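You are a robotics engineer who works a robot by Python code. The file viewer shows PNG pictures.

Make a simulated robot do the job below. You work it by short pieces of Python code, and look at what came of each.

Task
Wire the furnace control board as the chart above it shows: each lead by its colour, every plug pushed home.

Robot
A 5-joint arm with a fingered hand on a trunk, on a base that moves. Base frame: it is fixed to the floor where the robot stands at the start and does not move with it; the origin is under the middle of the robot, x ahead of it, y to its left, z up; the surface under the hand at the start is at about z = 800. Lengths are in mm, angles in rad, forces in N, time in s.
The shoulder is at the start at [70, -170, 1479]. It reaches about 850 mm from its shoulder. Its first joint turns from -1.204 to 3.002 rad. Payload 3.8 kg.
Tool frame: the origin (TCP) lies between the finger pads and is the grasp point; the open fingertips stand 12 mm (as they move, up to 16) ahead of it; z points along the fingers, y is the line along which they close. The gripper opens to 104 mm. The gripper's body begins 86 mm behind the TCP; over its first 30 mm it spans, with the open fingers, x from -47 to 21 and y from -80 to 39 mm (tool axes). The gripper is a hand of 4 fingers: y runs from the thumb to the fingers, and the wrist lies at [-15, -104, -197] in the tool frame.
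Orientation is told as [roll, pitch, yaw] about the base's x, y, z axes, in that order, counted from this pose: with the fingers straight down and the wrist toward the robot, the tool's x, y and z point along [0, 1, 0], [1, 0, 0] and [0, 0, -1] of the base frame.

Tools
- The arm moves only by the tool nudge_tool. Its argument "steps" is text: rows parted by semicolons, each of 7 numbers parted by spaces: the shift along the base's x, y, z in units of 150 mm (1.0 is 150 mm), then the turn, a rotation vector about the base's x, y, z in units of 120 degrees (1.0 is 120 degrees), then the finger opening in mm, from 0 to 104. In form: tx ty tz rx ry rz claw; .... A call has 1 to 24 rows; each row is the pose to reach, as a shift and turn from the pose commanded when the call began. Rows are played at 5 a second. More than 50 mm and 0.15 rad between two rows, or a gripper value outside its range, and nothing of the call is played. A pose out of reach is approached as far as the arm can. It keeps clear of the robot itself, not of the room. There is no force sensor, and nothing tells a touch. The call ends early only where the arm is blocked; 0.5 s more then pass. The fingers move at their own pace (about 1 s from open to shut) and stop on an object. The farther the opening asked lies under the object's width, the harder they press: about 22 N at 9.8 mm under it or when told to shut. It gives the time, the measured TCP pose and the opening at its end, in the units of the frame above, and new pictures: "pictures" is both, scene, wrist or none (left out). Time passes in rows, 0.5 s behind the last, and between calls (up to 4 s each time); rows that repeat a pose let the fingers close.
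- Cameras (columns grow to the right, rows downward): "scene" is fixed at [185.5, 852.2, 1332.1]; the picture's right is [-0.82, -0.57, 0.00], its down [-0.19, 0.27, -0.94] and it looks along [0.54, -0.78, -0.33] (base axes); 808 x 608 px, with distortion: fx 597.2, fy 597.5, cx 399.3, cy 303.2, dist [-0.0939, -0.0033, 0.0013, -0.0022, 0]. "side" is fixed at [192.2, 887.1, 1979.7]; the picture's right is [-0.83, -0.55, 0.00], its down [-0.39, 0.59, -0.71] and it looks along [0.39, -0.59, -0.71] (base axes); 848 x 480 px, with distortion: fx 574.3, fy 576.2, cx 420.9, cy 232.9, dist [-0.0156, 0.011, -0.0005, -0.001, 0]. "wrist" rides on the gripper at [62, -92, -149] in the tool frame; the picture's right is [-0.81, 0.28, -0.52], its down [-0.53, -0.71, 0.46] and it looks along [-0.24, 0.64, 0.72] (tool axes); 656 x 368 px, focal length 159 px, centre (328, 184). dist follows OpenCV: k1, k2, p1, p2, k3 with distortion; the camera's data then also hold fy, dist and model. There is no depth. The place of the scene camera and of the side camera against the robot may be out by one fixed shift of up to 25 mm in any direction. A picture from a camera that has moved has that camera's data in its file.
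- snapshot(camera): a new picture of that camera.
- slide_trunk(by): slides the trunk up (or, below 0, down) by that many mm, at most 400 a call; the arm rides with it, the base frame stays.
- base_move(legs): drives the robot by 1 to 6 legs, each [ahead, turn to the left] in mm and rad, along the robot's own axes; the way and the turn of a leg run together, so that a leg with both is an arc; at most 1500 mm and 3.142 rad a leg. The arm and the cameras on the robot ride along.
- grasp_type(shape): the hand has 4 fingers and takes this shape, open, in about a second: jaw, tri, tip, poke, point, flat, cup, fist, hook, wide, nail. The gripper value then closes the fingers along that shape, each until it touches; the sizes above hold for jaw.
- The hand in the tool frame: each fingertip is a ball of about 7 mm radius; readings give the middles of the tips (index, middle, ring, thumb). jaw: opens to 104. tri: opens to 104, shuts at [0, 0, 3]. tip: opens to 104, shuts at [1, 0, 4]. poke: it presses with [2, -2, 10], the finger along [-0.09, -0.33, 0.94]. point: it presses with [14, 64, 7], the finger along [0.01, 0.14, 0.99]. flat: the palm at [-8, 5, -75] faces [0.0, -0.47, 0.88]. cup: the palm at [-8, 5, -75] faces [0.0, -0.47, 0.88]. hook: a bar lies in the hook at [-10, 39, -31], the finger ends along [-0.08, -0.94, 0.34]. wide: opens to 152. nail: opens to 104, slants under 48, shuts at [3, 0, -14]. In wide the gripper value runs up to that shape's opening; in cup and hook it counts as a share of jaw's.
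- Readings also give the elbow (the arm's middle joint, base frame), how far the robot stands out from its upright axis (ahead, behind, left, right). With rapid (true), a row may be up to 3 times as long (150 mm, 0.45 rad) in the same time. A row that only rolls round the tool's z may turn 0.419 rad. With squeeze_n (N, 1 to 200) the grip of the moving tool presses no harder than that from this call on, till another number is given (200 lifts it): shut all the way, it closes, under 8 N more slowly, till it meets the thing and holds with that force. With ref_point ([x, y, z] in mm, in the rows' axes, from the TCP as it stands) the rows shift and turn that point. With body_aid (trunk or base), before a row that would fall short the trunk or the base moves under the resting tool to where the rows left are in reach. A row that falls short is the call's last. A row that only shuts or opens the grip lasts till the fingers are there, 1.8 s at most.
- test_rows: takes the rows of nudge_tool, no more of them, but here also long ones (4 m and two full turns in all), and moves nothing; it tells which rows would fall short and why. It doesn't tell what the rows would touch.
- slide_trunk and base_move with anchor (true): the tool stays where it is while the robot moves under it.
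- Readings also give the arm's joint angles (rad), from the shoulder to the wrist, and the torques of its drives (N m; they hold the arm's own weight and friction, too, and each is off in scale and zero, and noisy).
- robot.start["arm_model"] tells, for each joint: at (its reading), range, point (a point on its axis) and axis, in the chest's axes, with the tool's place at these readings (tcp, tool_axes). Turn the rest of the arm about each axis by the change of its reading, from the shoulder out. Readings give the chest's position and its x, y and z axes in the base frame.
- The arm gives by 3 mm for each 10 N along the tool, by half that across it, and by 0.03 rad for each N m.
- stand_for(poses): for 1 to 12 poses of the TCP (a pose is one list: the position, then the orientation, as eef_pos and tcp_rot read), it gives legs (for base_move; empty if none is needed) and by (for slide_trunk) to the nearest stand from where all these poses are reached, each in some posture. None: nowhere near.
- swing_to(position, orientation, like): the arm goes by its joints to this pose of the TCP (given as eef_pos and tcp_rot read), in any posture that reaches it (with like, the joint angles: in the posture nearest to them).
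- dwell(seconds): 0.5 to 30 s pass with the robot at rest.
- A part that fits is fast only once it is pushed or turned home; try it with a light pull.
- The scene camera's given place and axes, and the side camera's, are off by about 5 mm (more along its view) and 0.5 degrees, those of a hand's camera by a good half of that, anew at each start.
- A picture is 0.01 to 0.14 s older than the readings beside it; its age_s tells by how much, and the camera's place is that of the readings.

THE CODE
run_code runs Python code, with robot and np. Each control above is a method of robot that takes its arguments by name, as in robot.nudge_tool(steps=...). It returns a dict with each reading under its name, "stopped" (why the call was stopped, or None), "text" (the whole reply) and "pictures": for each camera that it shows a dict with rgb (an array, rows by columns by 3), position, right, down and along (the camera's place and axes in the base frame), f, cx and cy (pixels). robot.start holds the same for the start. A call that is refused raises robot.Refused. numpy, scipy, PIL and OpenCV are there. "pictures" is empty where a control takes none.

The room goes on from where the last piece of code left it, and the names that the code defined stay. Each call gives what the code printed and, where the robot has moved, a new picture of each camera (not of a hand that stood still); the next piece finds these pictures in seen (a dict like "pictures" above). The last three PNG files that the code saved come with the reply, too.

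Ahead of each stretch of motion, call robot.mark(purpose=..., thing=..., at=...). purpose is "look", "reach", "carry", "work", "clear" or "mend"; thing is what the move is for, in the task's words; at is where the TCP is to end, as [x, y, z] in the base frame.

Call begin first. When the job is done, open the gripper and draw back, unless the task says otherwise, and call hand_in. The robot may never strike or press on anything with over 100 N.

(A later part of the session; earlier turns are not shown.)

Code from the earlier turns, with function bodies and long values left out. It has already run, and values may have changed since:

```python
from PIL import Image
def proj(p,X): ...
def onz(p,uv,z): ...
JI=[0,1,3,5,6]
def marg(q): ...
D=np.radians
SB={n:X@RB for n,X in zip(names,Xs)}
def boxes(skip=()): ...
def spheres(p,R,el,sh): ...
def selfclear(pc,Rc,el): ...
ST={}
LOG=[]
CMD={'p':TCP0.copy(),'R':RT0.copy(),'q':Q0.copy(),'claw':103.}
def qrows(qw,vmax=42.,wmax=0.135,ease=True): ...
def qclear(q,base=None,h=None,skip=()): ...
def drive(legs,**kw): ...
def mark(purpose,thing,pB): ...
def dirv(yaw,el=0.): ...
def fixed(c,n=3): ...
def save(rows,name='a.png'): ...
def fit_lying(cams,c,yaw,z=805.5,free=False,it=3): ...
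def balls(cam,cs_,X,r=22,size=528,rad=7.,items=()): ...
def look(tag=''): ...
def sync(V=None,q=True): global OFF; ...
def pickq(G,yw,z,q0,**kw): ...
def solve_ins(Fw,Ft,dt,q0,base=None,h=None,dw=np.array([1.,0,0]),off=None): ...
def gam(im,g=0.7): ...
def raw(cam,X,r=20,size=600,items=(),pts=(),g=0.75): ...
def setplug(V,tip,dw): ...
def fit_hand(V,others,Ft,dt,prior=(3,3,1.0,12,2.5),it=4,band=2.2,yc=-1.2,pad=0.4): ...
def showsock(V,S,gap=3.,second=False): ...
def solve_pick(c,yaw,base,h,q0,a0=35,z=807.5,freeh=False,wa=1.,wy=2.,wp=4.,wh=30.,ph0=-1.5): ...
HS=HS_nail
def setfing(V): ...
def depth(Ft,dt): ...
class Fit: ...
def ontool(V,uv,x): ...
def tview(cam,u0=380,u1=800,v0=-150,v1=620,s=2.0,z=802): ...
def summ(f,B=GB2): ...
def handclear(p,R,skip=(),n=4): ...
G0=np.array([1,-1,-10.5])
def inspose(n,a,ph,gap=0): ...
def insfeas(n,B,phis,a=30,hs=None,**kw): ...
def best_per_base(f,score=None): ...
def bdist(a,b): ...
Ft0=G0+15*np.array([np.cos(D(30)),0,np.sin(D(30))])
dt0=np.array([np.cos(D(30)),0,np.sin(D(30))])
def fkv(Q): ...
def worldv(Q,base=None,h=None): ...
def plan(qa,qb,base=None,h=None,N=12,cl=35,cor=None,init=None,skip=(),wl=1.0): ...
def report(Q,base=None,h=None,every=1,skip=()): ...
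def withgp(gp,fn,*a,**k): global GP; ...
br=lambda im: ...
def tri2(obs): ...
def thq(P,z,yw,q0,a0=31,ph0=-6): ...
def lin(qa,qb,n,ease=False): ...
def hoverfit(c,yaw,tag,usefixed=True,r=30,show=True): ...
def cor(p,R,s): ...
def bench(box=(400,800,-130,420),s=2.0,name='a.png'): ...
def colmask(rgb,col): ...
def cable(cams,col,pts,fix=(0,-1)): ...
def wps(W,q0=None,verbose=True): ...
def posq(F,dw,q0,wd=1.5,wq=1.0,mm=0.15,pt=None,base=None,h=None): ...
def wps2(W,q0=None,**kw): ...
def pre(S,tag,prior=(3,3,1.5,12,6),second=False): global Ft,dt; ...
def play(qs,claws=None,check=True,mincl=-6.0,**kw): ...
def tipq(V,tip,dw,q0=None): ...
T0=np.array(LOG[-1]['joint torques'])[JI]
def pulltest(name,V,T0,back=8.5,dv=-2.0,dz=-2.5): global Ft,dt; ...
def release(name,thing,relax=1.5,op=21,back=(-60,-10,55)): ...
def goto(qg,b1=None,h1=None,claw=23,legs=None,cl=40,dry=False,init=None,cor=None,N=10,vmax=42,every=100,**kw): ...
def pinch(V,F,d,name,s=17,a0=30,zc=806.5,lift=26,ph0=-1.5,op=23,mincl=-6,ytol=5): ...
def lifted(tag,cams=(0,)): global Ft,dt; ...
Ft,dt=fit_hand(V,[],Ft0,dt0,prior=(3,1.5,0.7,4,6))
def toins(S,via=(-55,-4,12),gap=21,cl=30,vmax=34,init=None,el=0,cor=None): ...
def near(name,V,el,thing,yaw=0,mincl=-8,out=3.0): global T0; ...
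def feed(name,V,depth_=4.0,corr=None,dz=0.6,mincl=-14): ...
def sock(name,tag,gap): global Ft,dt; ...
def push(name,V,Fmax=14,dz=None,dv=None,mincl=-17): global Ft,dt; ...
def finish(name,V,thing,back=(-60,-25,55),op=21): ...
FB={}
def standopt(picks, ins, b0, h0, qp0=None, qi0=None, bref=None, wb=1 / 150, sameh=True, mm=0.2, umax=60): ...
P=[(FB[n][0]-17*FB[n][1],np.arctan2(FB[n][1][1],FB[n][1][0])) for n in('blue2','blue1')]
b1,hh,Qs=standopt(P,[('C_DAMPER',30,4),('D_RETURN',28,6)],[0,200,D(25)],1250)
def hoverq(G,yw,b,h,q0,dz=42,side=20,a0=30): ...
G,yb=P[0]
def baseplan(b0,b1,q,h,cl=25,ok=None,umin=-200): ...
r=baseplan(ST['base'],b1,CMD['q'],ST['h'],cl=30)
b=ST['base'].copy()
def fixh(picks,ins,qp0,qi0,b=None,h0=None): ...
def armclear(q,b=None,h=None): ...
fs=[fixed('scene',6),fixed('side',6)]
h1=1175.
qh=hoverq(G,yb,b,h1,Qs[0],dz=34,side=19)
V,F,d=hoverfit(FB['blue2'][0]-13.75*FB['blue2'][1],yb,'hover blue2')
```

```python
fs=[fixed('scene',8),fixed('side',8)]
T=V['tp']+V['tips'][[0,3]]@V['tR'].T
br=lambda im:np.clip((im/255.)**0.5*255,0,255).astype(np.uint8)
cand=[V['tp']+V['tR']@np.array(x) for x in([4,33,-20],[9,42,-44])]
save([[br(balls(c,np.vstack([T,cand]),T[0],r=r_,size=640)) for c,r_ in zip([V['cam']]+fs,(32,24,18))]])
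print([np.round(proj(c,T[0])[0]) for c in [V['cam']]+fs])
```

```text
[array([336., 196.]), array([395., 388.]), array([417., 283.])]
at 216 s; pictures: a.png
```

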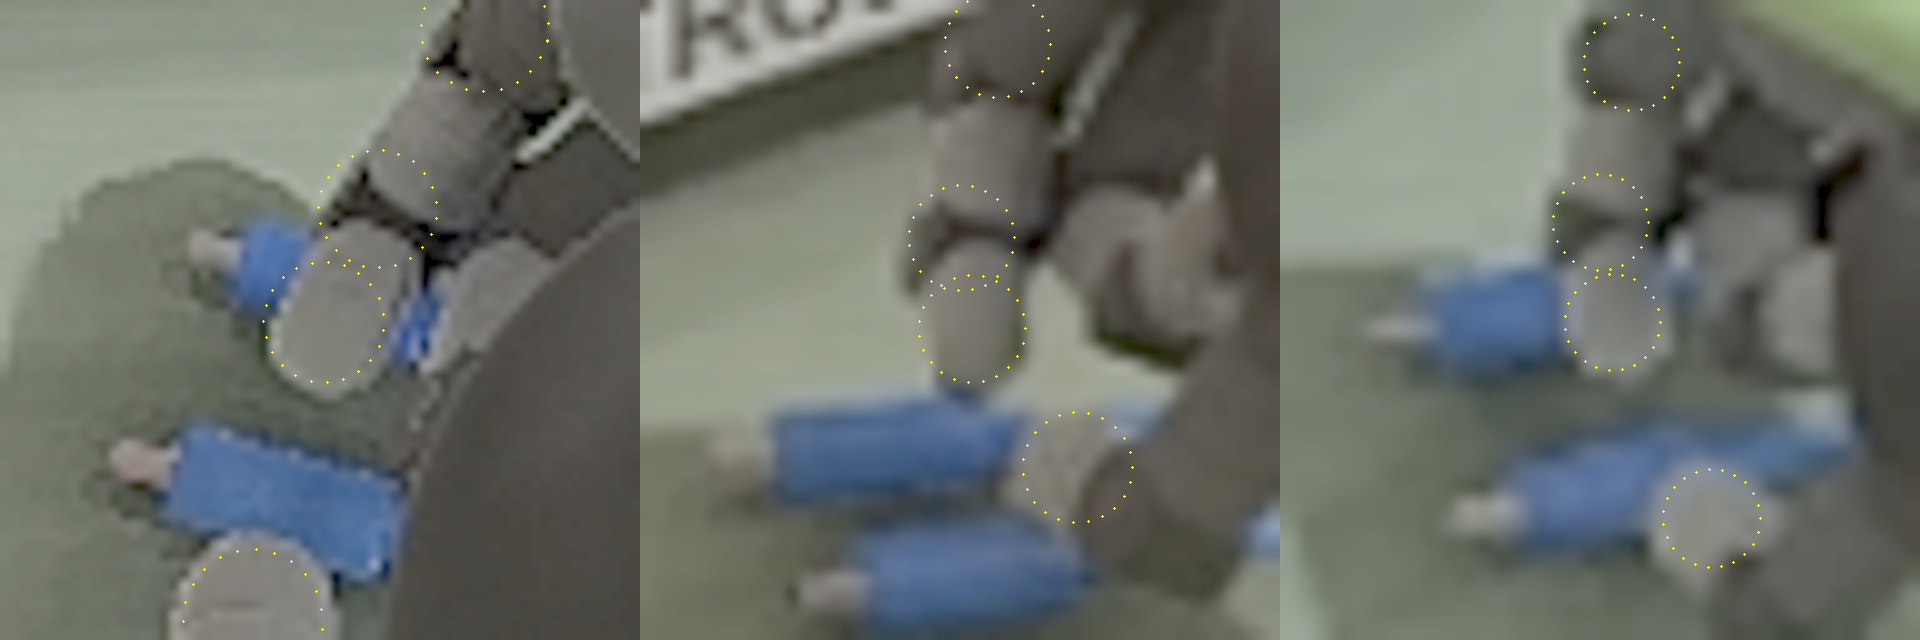

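```python
def pinch(V,F,d,name,s=17,a0=30,zc=806.5,lift=26,ph0=-1.5,op=23,mincl=-6,ytol=5,side=0,wa=2):
    sync(V); yw=np.arctan2(d[1],d[0]); G=F-s*d+side*np.array([-d[1],d[0],0])
    qb,e,er=pickq(G,yw,zc,CMD['q'],a0=a0,ph0=ph0,wa=wa,wy=1.5); qm,*_=pickq(G,yw+D(e[1]),zc+17,qb,a0=e[0],ph0=ph0); print('pick',qb.round(2),e,er,qclear(qb)); assert er<0.3 and abs(e[1])<ytol and 26.5<e[0]<33.5 and abs(e[2]-ph0)<2.5
    mark('reach',name,G); r1=list(qrows([CMD['q'],qm],vmax=14,wmax=0.08,ease=False))
    play(r1+lin(qm,qb,3)+[qb],op if abs(CMD['claw']-op)>=3 else None,mincl=mincl); zt=(ST['p']+ST['tips'][[0,3]]@ST['R'].T)[:,2]+(V['tp']-V['p'])[2]; print('tips z',zt.round(1))
    assert zt.max()<811.5 and zt.mean()<810.3
    play([qb]*(3 if op>20 else 2),0,squeeze_n=5,mincl=mincl); print('tips',ST['tips'][[0,3]].tolist())
    ql,e2,er=pickq(G,yw+D(e[1]),zc+lift,qb,a0=e[0],ph0=e[2],wa=2,wy=1,wp=1)
    mark('carry',name,G+[0,0,lift]); play(lin(qb,ql,int(np.ceil(lift/8))),squeeze_n=5,mincl=mincl)
    return G
def lifted(tag,cams=()):
    global Ft,dt
    V=look(tag); setfing(V); fs=[fixed('scene'),fixed('side')]
    Ft,dt=fit_hand(V,[fs[i] for i in cams],Ft0,dt0,prior=(3,1.5,0.7,4,6)); print(depth(Ft,dt))
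    br=lambda im:np.clip((im/255.)**0.7*255,0,255).astype(np.uint8); T=V['tp']+V['tips'][[0,3]]@V['tR'].T; it=[(V['tp']+V['tR']@Ft,V['tR']@dt)]
    save([[br(balls(c,T,T.mean(0),r=r_,size=480,items=it)) for c,r_ in zip([V['cam']]+fs,(24,16,12))]]); return V
pinch(V,F,d,'blue lead, first plug',op=18,side=1.8,ph0=-2.5,a0=30.3)
V=lifted('lifted blue2',(0,))
```

```text
pick [ 0.42 -0.09  1.51 -1.09  0.62] [30.2 -0.3 -2.5] 0.0 ((-0.6, 15, 'table'), 130)
t 217.2 stop None | tcp [693.3 256.4 794.7] meas-cmd [2.1 1.  3.9] [ 0.    -0.003  0.003] open 18.0 | base [ 28.1 318.1   1.5] h 1172.2 | q [ 0.429 -0.096  1.504 -1.091  0.618] dq [ 0.005 -0.001 -0.002 -0.001 -0.002]
tips z [807.8 808.9]
t 218.9 stop None | tcp [692.5 256.6 793.8] meas-cmd [1.3 1.  3. ] [ 0.    -0.003  0.003] open 8.9 | base [ 28.1 318.3   1.5] h 1172.1 | q [ 0.428 -0.096  1.504 -1.089  0.618] dq [ 0.004 -0.001 -0.002  0.001 -0.002]
tips [[2.9, 10.4, -14.4], [3.5, -12.8, -15.5]]
t 220.7 stop None | tcp [694.7 255.1 818.2] meas-cmd [ 2.4 -0.4  1.9] [-0.002  0.003  0.002] open 8.2 | base [ 29.  318.1   1.5] h 1172.1 | q [ 0.454 -0.096  1.555 -1.169  0.62 ] dq [ 0.005  0.001 -0.006  0.001 -0.001]
view 6 holes rms 0.03 dx [ 0.894 -1.51  -0.286  0.001 -0.    -0.001] tcp [692.5 255.6 817.2] vs reading [-2.2  0.5 -1. ]
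in hand: moved [-1.3 -4.3 -1.3  4.7  0.8] sd [0.2 0.6 0.5 1.9 1.4] | s=-15 pt [  2.   -2.3 -14.9] tilt 34.7 skew 0.8
pinch at s=-13.5, plug axis -0.1 mm beyond the tips
at 221 s; pictures: scene, wrist, side, a.png
```

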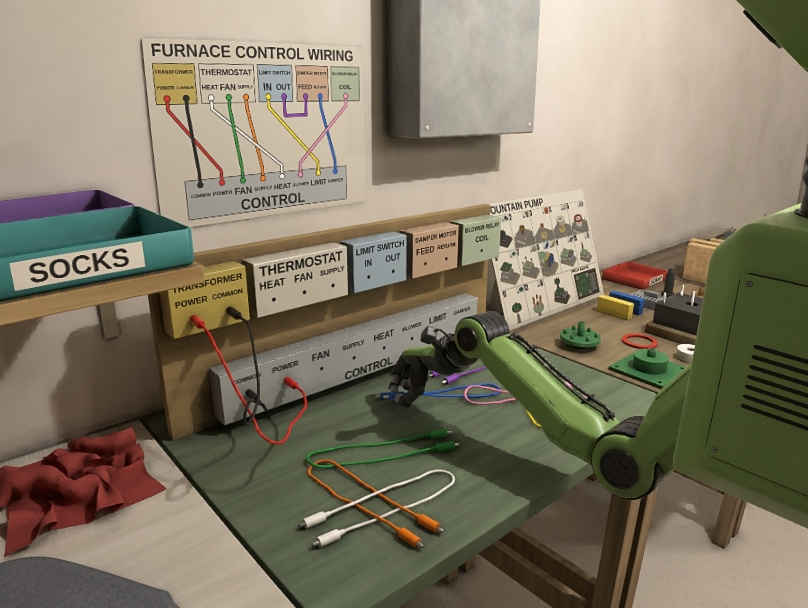

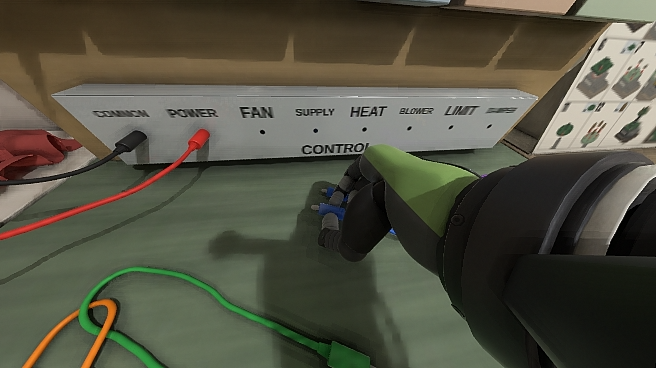

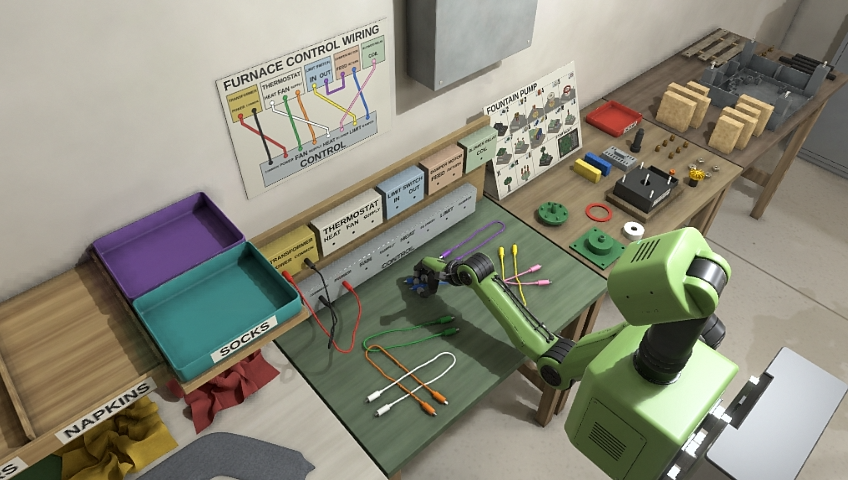

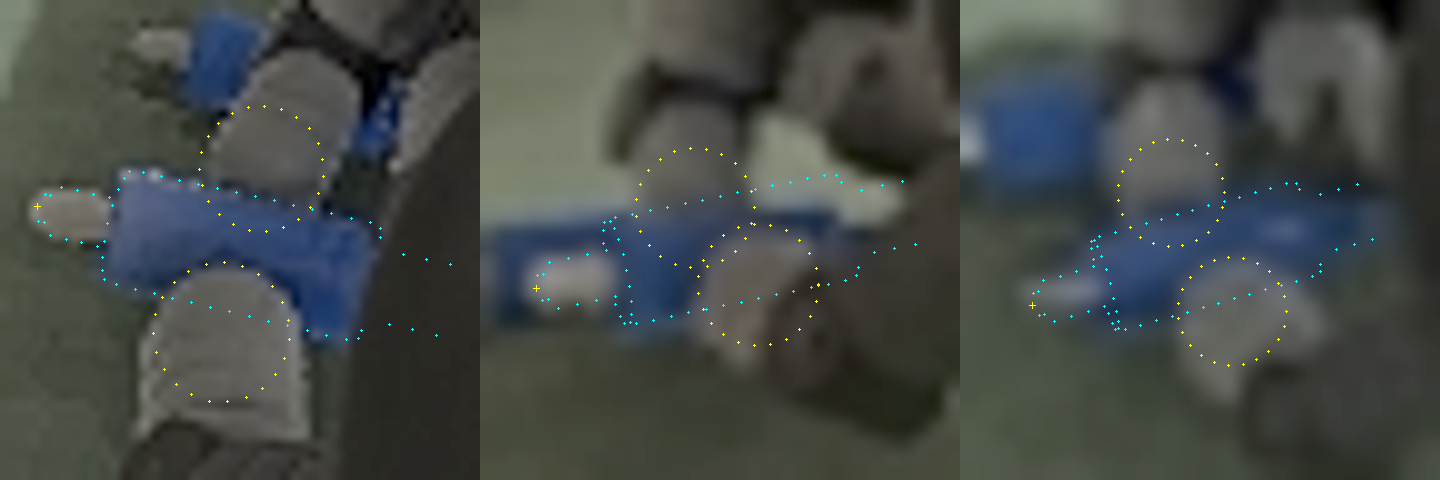

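```python
Ft,dt=fit_hand(V,[],Ft0,dt0,prior=(3,1.5,0.7,4,6)); print(depth(Ft,dt)); sync(V)
S=SB['C_DAMPER']
qi,ph,er=solve_ins(S-[21,0,0],Ft,dt,Qs[2],dw=dirv(0,D(2))); print(qi.round(2),ph,er,qclear(qi))
Qm=wps2([((738,238,858),48,3),((760,150,885),25,5),((762,50,885),8,4),((764,-18,873),1,2)],wd=3)
rows=qrows(np.vstack([Qm,qi]),vmax=28,wmax=0.12); report(rows,every=3)
```

```text
in hand: moved [-0.9 -2.2 -0.2  4.1  0.8] sd [0.3 1.1 0.6 2.8 1.7] | s=-15 pt [  1.3  -1.2 -12.9] tilt 34.1 skew 0.8
pinch at s=-14.0, plug axis 2.0 mm beyond the tips
[ 0.84  0.31  0.99 -1.3   1.73] 23.7 0.0 ((27.8, 0, 'ctrl'), 182)
0 [ 0.48 -0.09  1.53 -1.17  0.69] tcp [704. 252. 823.] yaw 63 el 2 elbow [286. 185. 886.] cl 30 self 131
3 [ 0.6  -0.02  1.43 -1.21  1.05] tcp [744. 215. 856.] yaw 47 el 10 elbow [320. 162. 909.] cl 30 self 138
6 [ 0.68  0.09  1.39 -1.35  1.36] tcp [754. 147. 873.] yaw 28 el 10 elbow [339. 126. 927.] cl 30 self 149
9 [ 0.71  0.21  1.33 -1.41  1.59] tcp [755.  68. 873.] yaw 12 el 9 elbow [345.  88. 940.] cl 39 self 162
12 [ 0.76  0.31  1.2  -1.39  1.7 ] tcp [755. -10. 866.] yaw 2 el 7 elbow [349.  54. 957.] cl 45 self 175
rows 15 min clear 27.8 self 131 marg 0.31
at 221 s; pictures: none, as the robot has not moved
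```

```python
mark('carry','blue lead, first plug: to CONTROL DAMPER',S-[35,0,10])
play(rows,0,squeeze_n=12)
V=pre(S,'pre C_DAMPER',prior=(2,1.5,1.0,6,4)); print(list(V['obs']))
```

```text
t 224.2 stop None | tcp [773.5 -24.3 850.6] meas-cmd [-0.6  1.1 -1.3] [ 0.002 -0.004 -0.005] open 7.0 | base [ 28.9 318.    1.5] h 1172.1 | q [ 0.834  0.311  1.002 -1.295  1.731] dq [-0.009  0.     0.01   0.003  0.006]
view 2 holes rms 0.02 dx [ 0.296 -2.337 -0.109 -0.001 -0.    -0.   ] tcp [772.6 -25.6 851.4] vs reading [-0.9 -1.3  0.8]
in hand: moved [ 1.4  1.5  1.3 -3.3  0.3] sd [0.2 0.4 0.3 1.4 1.1] | s=-15 pt [  1.6   0.2 -10.9] tilt 30.8 skew 1.1
pinch at s=-14.8, plug axis 3.7 mm beyond the tips
pin tip - hole [-10.01  -2.21  -1.03] dir [ 0.996 -0.032  0.088] tips [[3.9, 9.4, -12.9], [3.5, -13.5, -15.0]] torque [13.39  5.16  5.08  0.58  0.03]
['C_LIMIT', 'C_DAMPER']
at 224 s; pictures: scene, wrist, side, a.png
```

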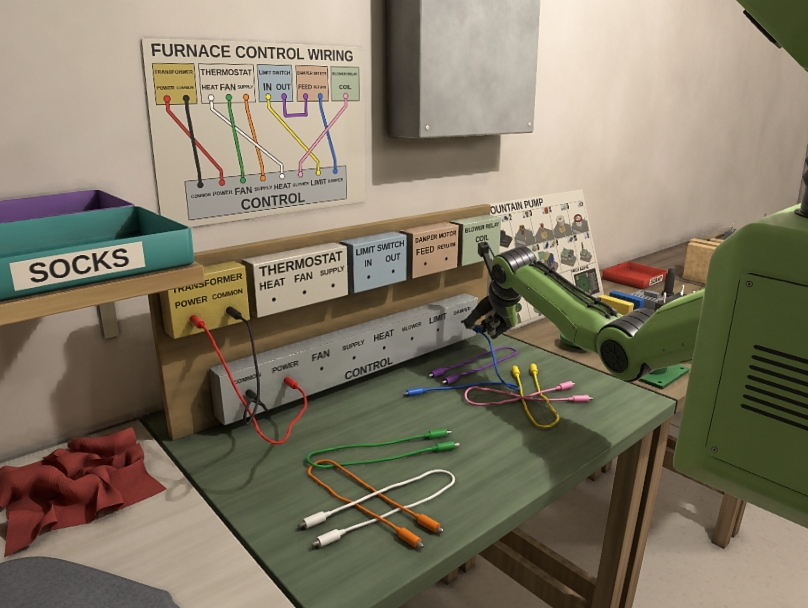

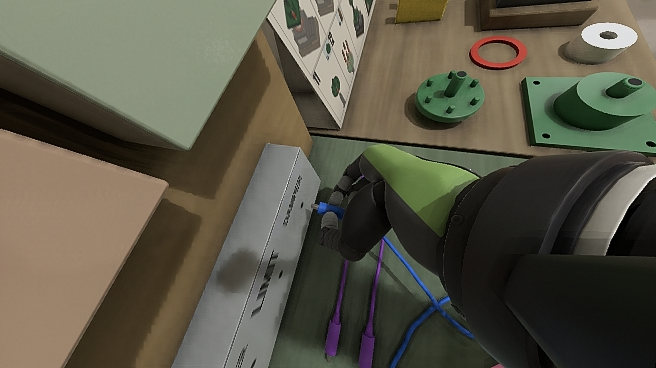

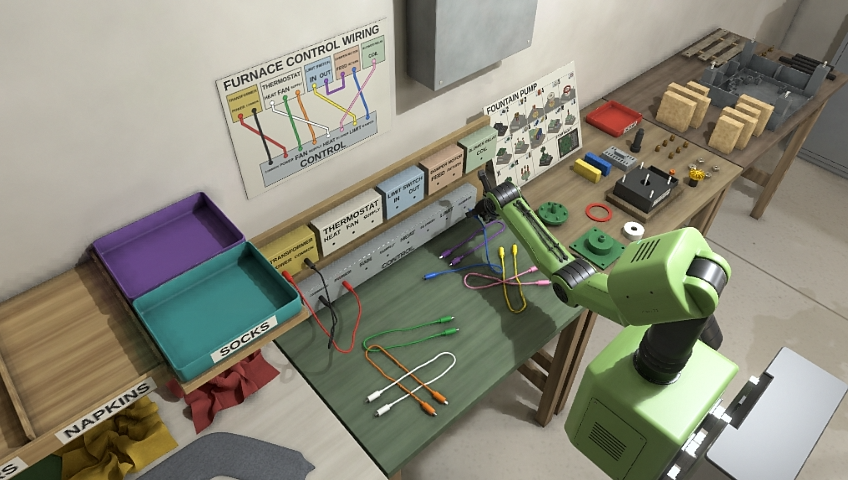

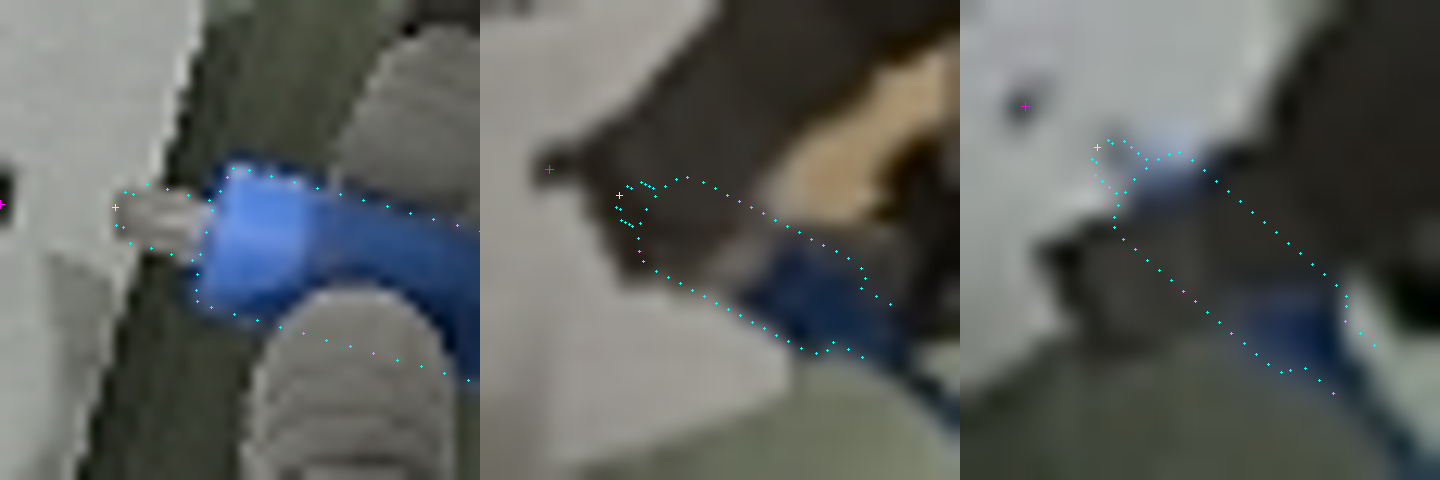

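```python
def near(name,V,el,thing,yaw=0,mincl=-8,out=3.0,prior=(1,1.0,0.5,3,2)):
    global T0
    S=SB[name]; dw=dirv(D(yaw),D(el)); qb=tipq(V,S+[-out,0,0],dw); print(qb.round(2),qclear(qb))
    mark('work',thing,S-[13,0,9]); play(lin(CMD['q'],qb,3),mincl=mincl)
    V=pre(S,'near '+name,prior=prior); T0=np.array(LOG[-1]['joint torques'])[JI]; print('holes',list(V['obs'])); return V
Ft=Ft+np.array([0.3,-0.7,-1.0])
V=near('C_DAMPER',V,1.5,'blue lead, first plug into CONTROL DAMPER')
```

```text
[ 0.93  0.3   0.86 -1.3   1.66] ((18.2, 30, 'upper'), 189)
t 225.4 stop None | tcp [779.6 -21.9 852.4] meas-cmd [-1.2  1.9 -0.5] [0.001 0.001 0.   ] open 7.0 | base [ 29.  318.2   1.5] h 1172.1 | q [ 0.923  0.302  0.864 -1.302  1.667] dq [-0.006 -0.001  0.005 -0.001  0.004]
view 1 holes rms 0.02 dx [ 1.021 -0.235  0.171 -0.    -0.001 -0.   ] tcp [780.4 -23.1 851.9] vs reading [ 0.8 -1.2 -0.5]
in hand: moved [ 1.1 -0.3 -0.1 -2.3  0.9] sd [0.3 0.5 0.4 2.  1.5] | s=-15 pt [  3.   -0.6 -11.6] tilt 28.5 skew 2.0
pinch at s=-16.1, plug axis 2.0 mm beyond the tips
pin tip - hole [-0.57  0.39  0.43] dir [ 0.998 -0.027  0.054] tips [[2.7, 9.6, -12.7], [3.5, -13.5, -15.0]] torque [14.32  3.75  4.98  0.66  0.  ]
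holes ['C_LIMIT']
at 226 s; pictures: scene, wrist, side, a.png
```

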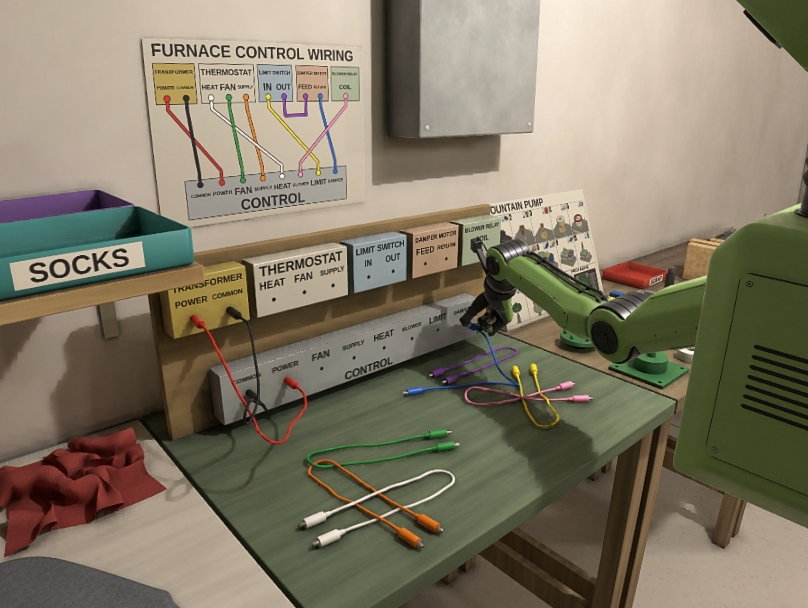

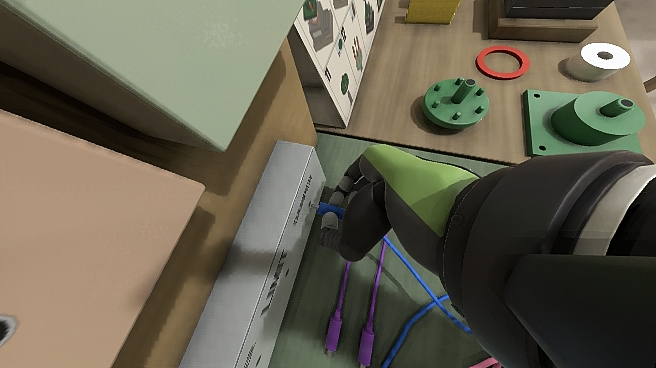

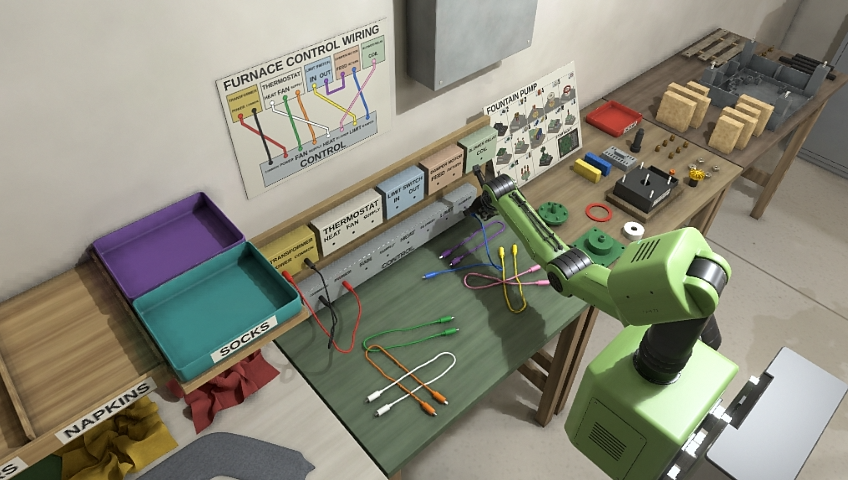

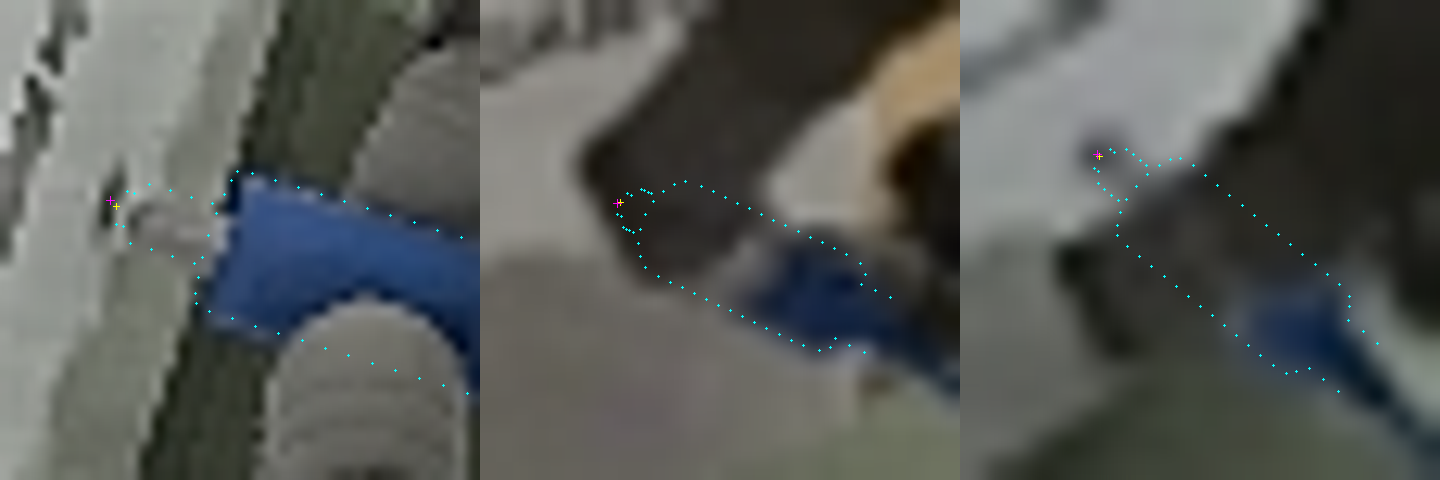

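```python
Ft=Ft-1.2*dt
V=feed('C_DAMPER',V,corr=(2.0,-0.4,0.0))
if V['gap']<8.0 and V['f'][0]<9: V=push('C_DAMPER',V,Fmax=12)
```

```text
t 226.7 stop None | tcp [785.  -23.3 853.6] meas-cmd [-2.6  1.3 -0.4] [-0.001 -0.003 -0.003] open 7.0 | base [ 28.5 317.8   1.5] h 1172.1 | q [ 0.953  0.3    0.808 -1.272  1.665] dq [-0.014  0.001  0.021 -0.004  0.007]
view 1 holes rms 0.02 dx [-0.645 -2.128 -0.528 -0.001  0.001 -0.   ] tcp [785.5 -25.  853.7] vs reading [ 0.5 -1.7  0.1]
gap 7.4 yaw 1.8 pitch 0.5 [-0.2 -0. ] sd [0.2 0.8 1. ]
camera to face 45 in tool [  0.9  -0.2 -11.8] [ 0.84 -0.    0.54]
force [ 2.9 -0.1  0.1] [[2.7, 9.6, -12.7], [3.6, -13.9, -16.6]]
push [12.4  0.9  2.6]
t 227.8 stop None | tcp [795.2 -23.5 854.5] meas-cmd [-4.5  0.3 -4.8] [ 0.001  0.011 -0.008] open 6.8 | base [ 28.  317.8   1.5] h 1173.8 | q [ 1.028  0.291  0.667 -1.223  1.66 ] dq [-0.019 -0.001  0.028 -0.021  0.01 ]
view 1 holes rms 0.02 dx [ 0.215 -1.93  -0.317 -0.001 -0.    -0.   ] tcp [794.2 -23.9 854.7] vs reading [-1.1 -0.4  0.2]
gap 0.0 yaw 1.2 pitch 0.1 [-0.4 -0.1] sd [0.3 0.9 1.5]
camera to face 34 in tool [ -0.6   0.8 -12.2] [0.85 0.   0.53]
force [12.4  5.2  1.5] [[2.7, 9.6, -12.7], [2.5, -10.7, -15.7]]
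at 228 s; pictures: scene, wrist, side, a.png
```

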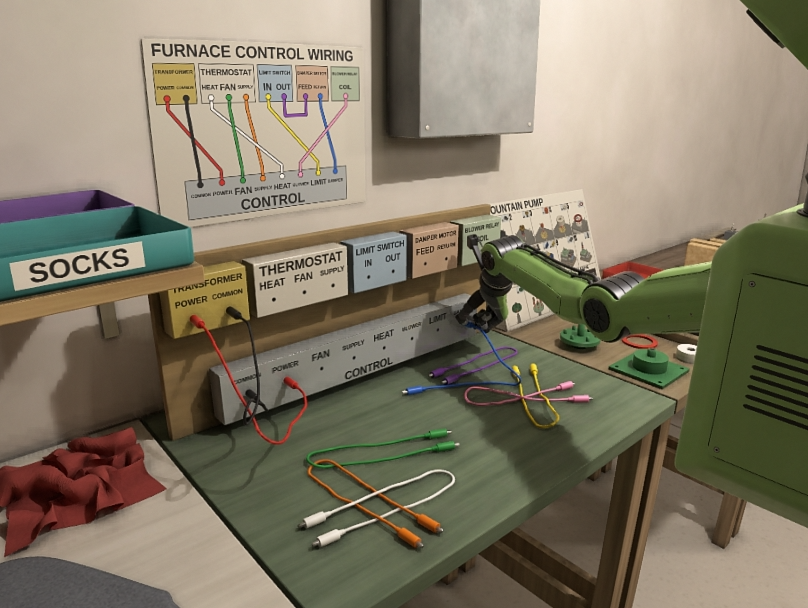

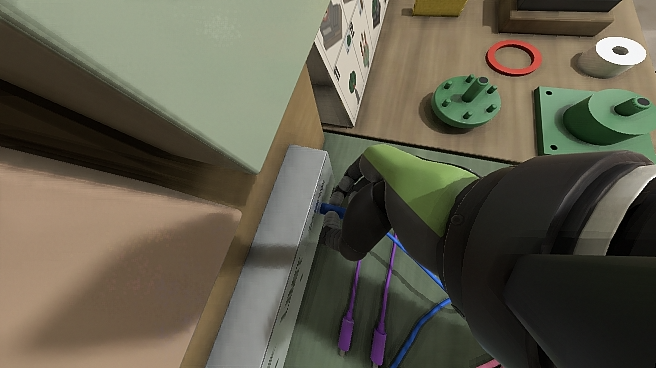

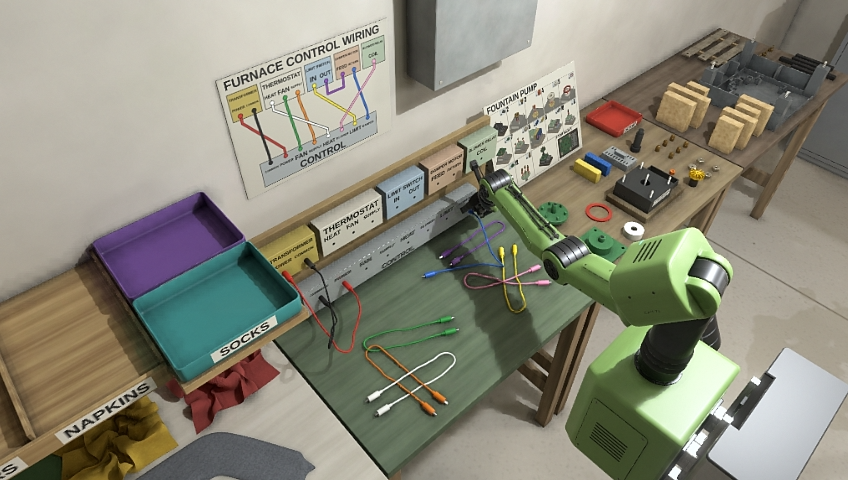

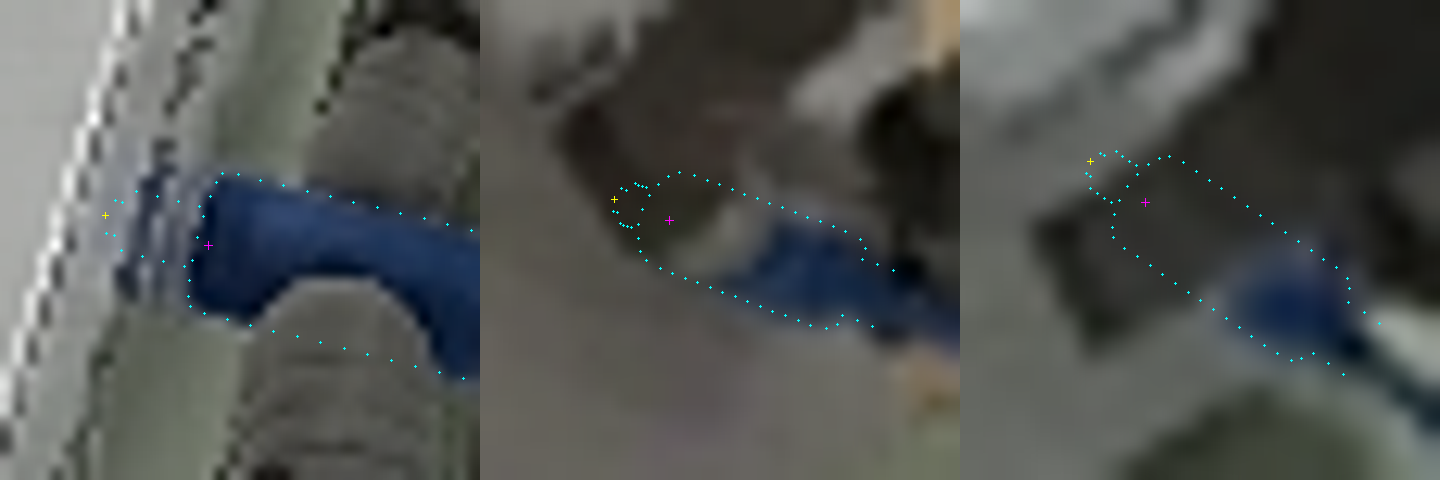

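```python
V=finish('C_DAMPER',V,'blue lead plug in CONTROL DAMPER',back=(-50,20,65),op=23)
def findplug(px,yaw,cam=1,use=(0,1),name='b.png'):
    fs=[fixed('scene',4),fixed('side',4)]; c=onz(fs[cam],px,806)[0] if len(px)==2 else np.array(px,float)
    F,d=fit_lying([fs[i] for i in use],c,D(yaw)); F,d=fit_lying([fs[i] for i in use],F-13.75*d,np.arctan2(d[1],d[0])); yw=np.arctan2(d[1],d[0]); print('plug front',F.round(1),'yaw %.1f'%np.degrees(yw))
    save([[raw(fs[0],c,r=22,size=400,items=[(F,d)]),raw(fs[1],c,r=16,size=400,items=[(F,d)]),gam(tview(fs[use[-1]],c[0]-100,c[0]+100,c[1]-150,c[1]+150,2.0)[:400,:600],0.75)]],name); return F,d,yw
F,d,yw=findplug((431,275),70)
G=F-17*d; print(solve_pick(G,yw,ST['base'],ST['h'],Qs[0],a0=30,z=806.5,wa=2,wy=1.5))
```

```text
t 228.9 stop None | tcp [792.  -22.6 853.2] meas-cmd [-1.   0.6 -2.8] [ 0.005  0.001 -0.007] open 6.2 | base [ 29.5 318.4   1.6] h 1174.3 | q [ 0.988  0.297  0.749 -1.253  1.663] dq [-0.007 -0.     0.013 -0.008  0.008]
view 1 holes rms 0.02 dx [-0.234 -1.257 -0.339 -0.001  0.    -0.   ] tcp [792.1 -23.4 853.9] vs reading [ 0.1 -0.9  0.7]
gap 0.0 yaw -1.0 pitch -2.0 [ 0.1 -0.2] sd [0.2 0.8 1.8]
pull force [-1.7  3.6  1.8]
t 231.4 stop None | tcp [737.7  -2.2 917.8] meas-cmd [-5.5  1.2 -2.1] [-0.    -0.004 -0.006] open 23.3 | base [ 30.1 318.9   1.5] h 1173.2 | q [ 0.843  0.311  1.276 -1.653  1.672] dq [-0.018  0.     0.028 -0.01   0.011]
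view 5 holes rms 0.07 dx [ 0.564 -2.042 -0.174  0.001 -0.002  0.001] tcp [738.   -2.8 917.7] vs reading [ 0.3 -0.6 -0.1]
gap -0.9 yaw -0.9 pitch 0.8 [0.  0.4] sd [0.2 0.5 1.1]
camera to face 88 in tool [22.  45.9 59.1] [0.87 0.03 0.5 ]
plug front [720.3 198.1 805.5] yaw 70.9
(array([ 0.514,  0.026,  1.4  , -1.119,  0.666]), np.float64(1173.2), array([25.1, -9.6, -2.2]), 0.01)
at 231 s; pictures: scene, wrist, side, a.png, b.png
```

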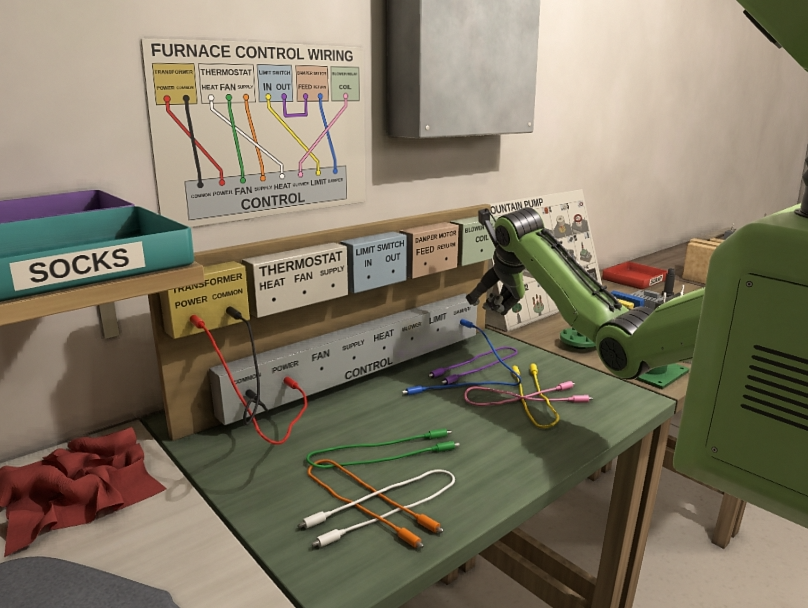

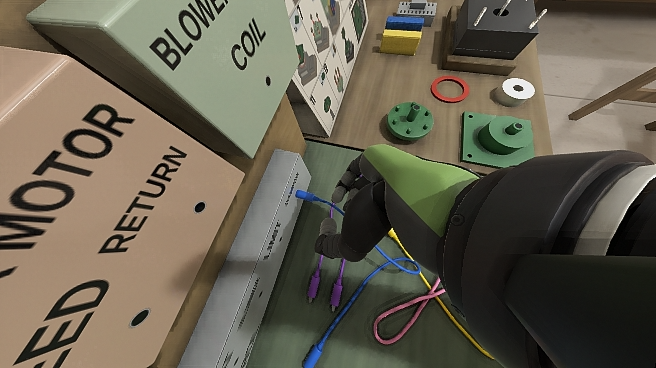

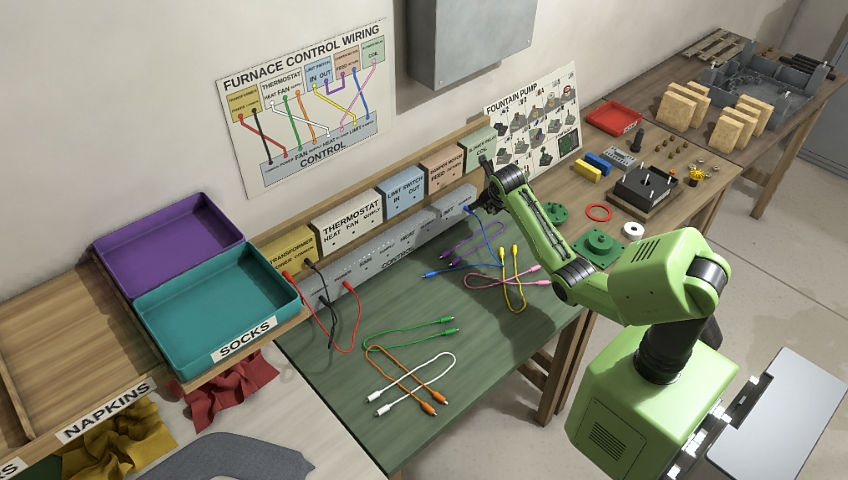

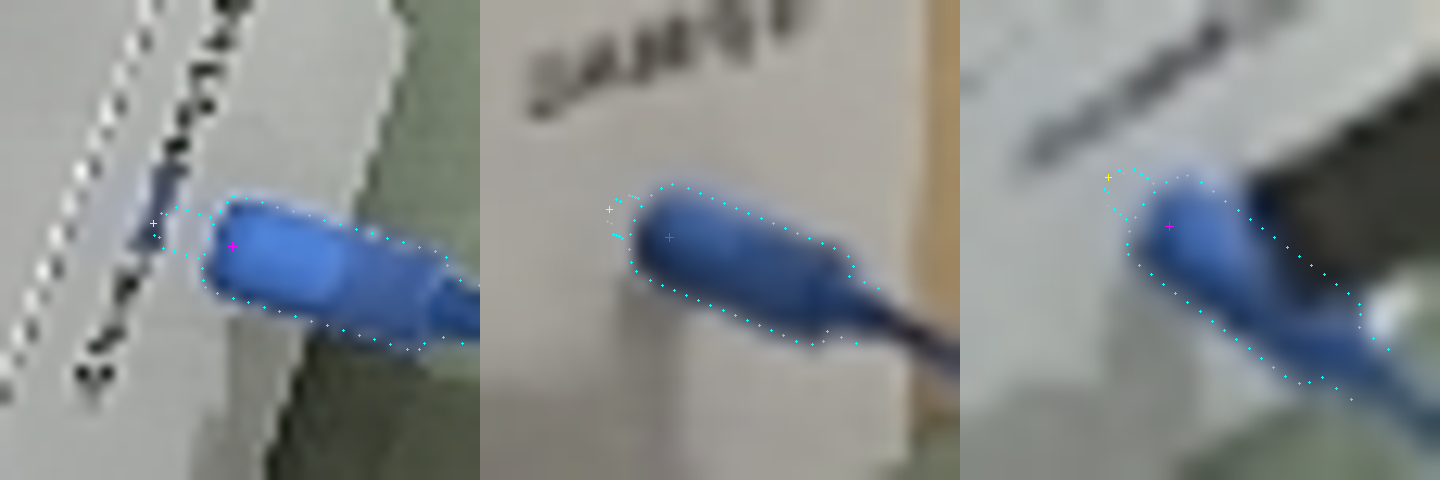

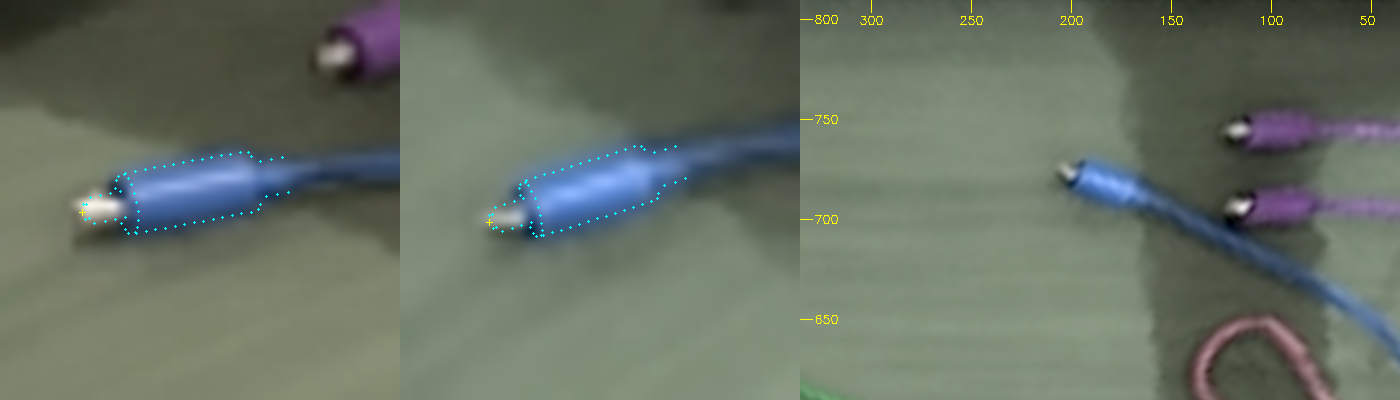

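```python
yw=D(69.5); d=dirv(yw,0)
def scan(G,yw,q0,ins=(),dps=(0,),hs=(1160,1220,1280,1340,1400),b=None):
    b0=ST['base'] if b is None else b
    for dp in dps:
        b=b0+[0,0,D(dp)]
        for h in hs:
            q,_,e,er=solve_pick(G,yw,b,h,np.array(q0),a0=30,z=806.5,wa=2,wy=1.5); o=[]
            for nm in ins:
                q2,ph,er2=solve_ins(SB[nm],Ft0,dt0,np.array([0.7,0.5,0.9,-1.4,1.9]),b,h); o.append((nm,ph,er2,q2.round(2).tolist()))
            print(dp,h,e,er,q.round(2),armclear(q,b,h),*o)
scan(G,yw,Qs[0],('D_RETURN',),dps=(0,-6,6),hs=(1173,1250,1330))
```

```text
0 1173 [25.6 -8.7 -2.1] 0.01 [ 0.51  0.03  1.4  -1.12  0.68] (50, 137) ('D_RETURN', 30.7, 0.0, [1.2, 0.25, 0.89, -1.66, 1.68])
0 1250 [25.7 -8.6 -2.1] 0.01 [ 0.48  0.02  1.18 -0.86  0.68] (107, 136) ('D_RETURN', 29.7, 0.0, [1.07, 0.24, 0.88, -1.52, 1.71])
0 1330 [25.7 -8.5 -2.1] 0.0 [ 0.54  0.02  0.79 -0.53  0.67] (131, 138) ('D_RETURN', 29.7, 0.0, [0.99, 0.23, 0.75, -1.32, 1.73])
-6 1173 [26.4 -6.7 -1.9] 0.0 [ 0.57 -0.09  1.3  -1.07  0.56] (60, 133) ('D_RETURN', 33.9, 0.0, [1.29, 0.13, 0.69, -1.57, 1.69])
-6 1250 [26.1 -7.1 -1.9] 0.0 [ 0.55 -0.08  1.06 -0.81  0.56] (116, 133) ('D_RETURN', 33.4, 0.0, [1.17, 0.12, 0.68, -1.43, 1.7])
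-6 1330 [25.9 -7.5 -1.9] 0.0 [ 0.64 -0.07  0.6  -0.45  0.58] (135, 138) ('D_RETURN', 33.4, 0.0, [1.14, 0.12, 0.48, -1.19, 1.7])
6 1173 [ 24.9 -11.1  -2.6] 0.01 [ 0.45  0.15  1.49 -1.16  0.81] (43, 146) ('D_RETURN', 26.5, 0.0, [1.11, 0.37, 1.04, -1.73, 1.69])
6 1250 [ 25.3 -10.4  -2.5] 0.01 [ 0.41  0.14  1.28 -0.9   0.81] (100, 144) ('D_RETURN', 25.2, 0.0, [0.98, 0.36, 1.03, -1.59, 1.72])
6 1330 [25.6 -9.6 -2.4] 0.01 [ 0.45  0.12  0.93 -0.59  0.79] (129, 143) ('D_RETURN', 25.2, 0.0, [0.89, 0.34, 0.93, -1.4, 1.76])
at 231 s; pictures: none, as the robot has not moved
```

```python
def inhand(a): d_=np.array([np.cos(D(a)),0,np.sin(D(a))]); return G0+15*d_,d_
for h in (1173,1250):
    for a in (16,21):
        q2,ph,er2=solve_ins(SB['D_RETURN'],*inhand(a),Qs[3],ST['base'],h); print(h,a,ph,er2,q2.round(2),qclear(q2,ST['base'],h))
qh,_,e,er=solve_pick(G+19*np.array([-d[1],d[0],0])-3*d,yw,ST['base'],ST['h'],Qs[0],a0=23,z=840,wa=4,wy=1); print(qh.round(2),e,er)
mark('reach','blue lead, second plug',G)
goto(qh,claw=23,cl=45)
V,F,d=hoverfit(F-13.75*d,yw,'hover blue1')
```

```text
1173 16 34.3 4.52 [ 1.53  0.25  0.22 -1.5   1.51] ((9.1, 0, 'upper'), 224)
1173 21 32.4 0.0 [ 1.38  0.25  0.54 -1.62  1.57] ((7.6, 0, 'upper'), 222)
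1250 16 32.8 3.59 [ 1.41  0.24  0.22 -1.38  1.52] ((8.7, 0, 'upper'), 223)
1250 21 31.0 0.0 [ 1.24  0.24  0.56 -1.5   1.59] ((7.6, 0, 'upper'), 215)
[ 0.51  0.02  1.55 -1.29  0.61] [22.6 -5.7 -1.7] 0.0
0 [ 0.83  0.3   1.3  -1.64  1.61] tcp [739.  10. 914.] yaw 5 el 1 elbow [366.  60. 975.] cl 49 self 179
rows 10 min clear 36.1 self 137 marg 0.37
t 233.7 stop None | tcp [701.6 186.4 826.1] meas-cmd [ 2.8 -2.3  1.1] [-0.005  0.     0.002] open 23.3 | base [ 30.1 318.9   1.5] h 1173.2 | q [ 0.52   0.021  1.532 -1.286  0.607] dq [ 0.009  0.002 -0.015  0.003 -0.004]
view 6 holes rms 0.03 dx [-0.345 -0.517 -0.697 -0.002  0.001  0.001] tcp [700.  186.6 825.6] vs reading [-1.6  0.3 -0.5]
plug front [720.3 199.4 805.5] yaw 70.9 moved [0.3 1.1 0.4]
at 234 s; pictures: scene, wrist, side, a.png
```

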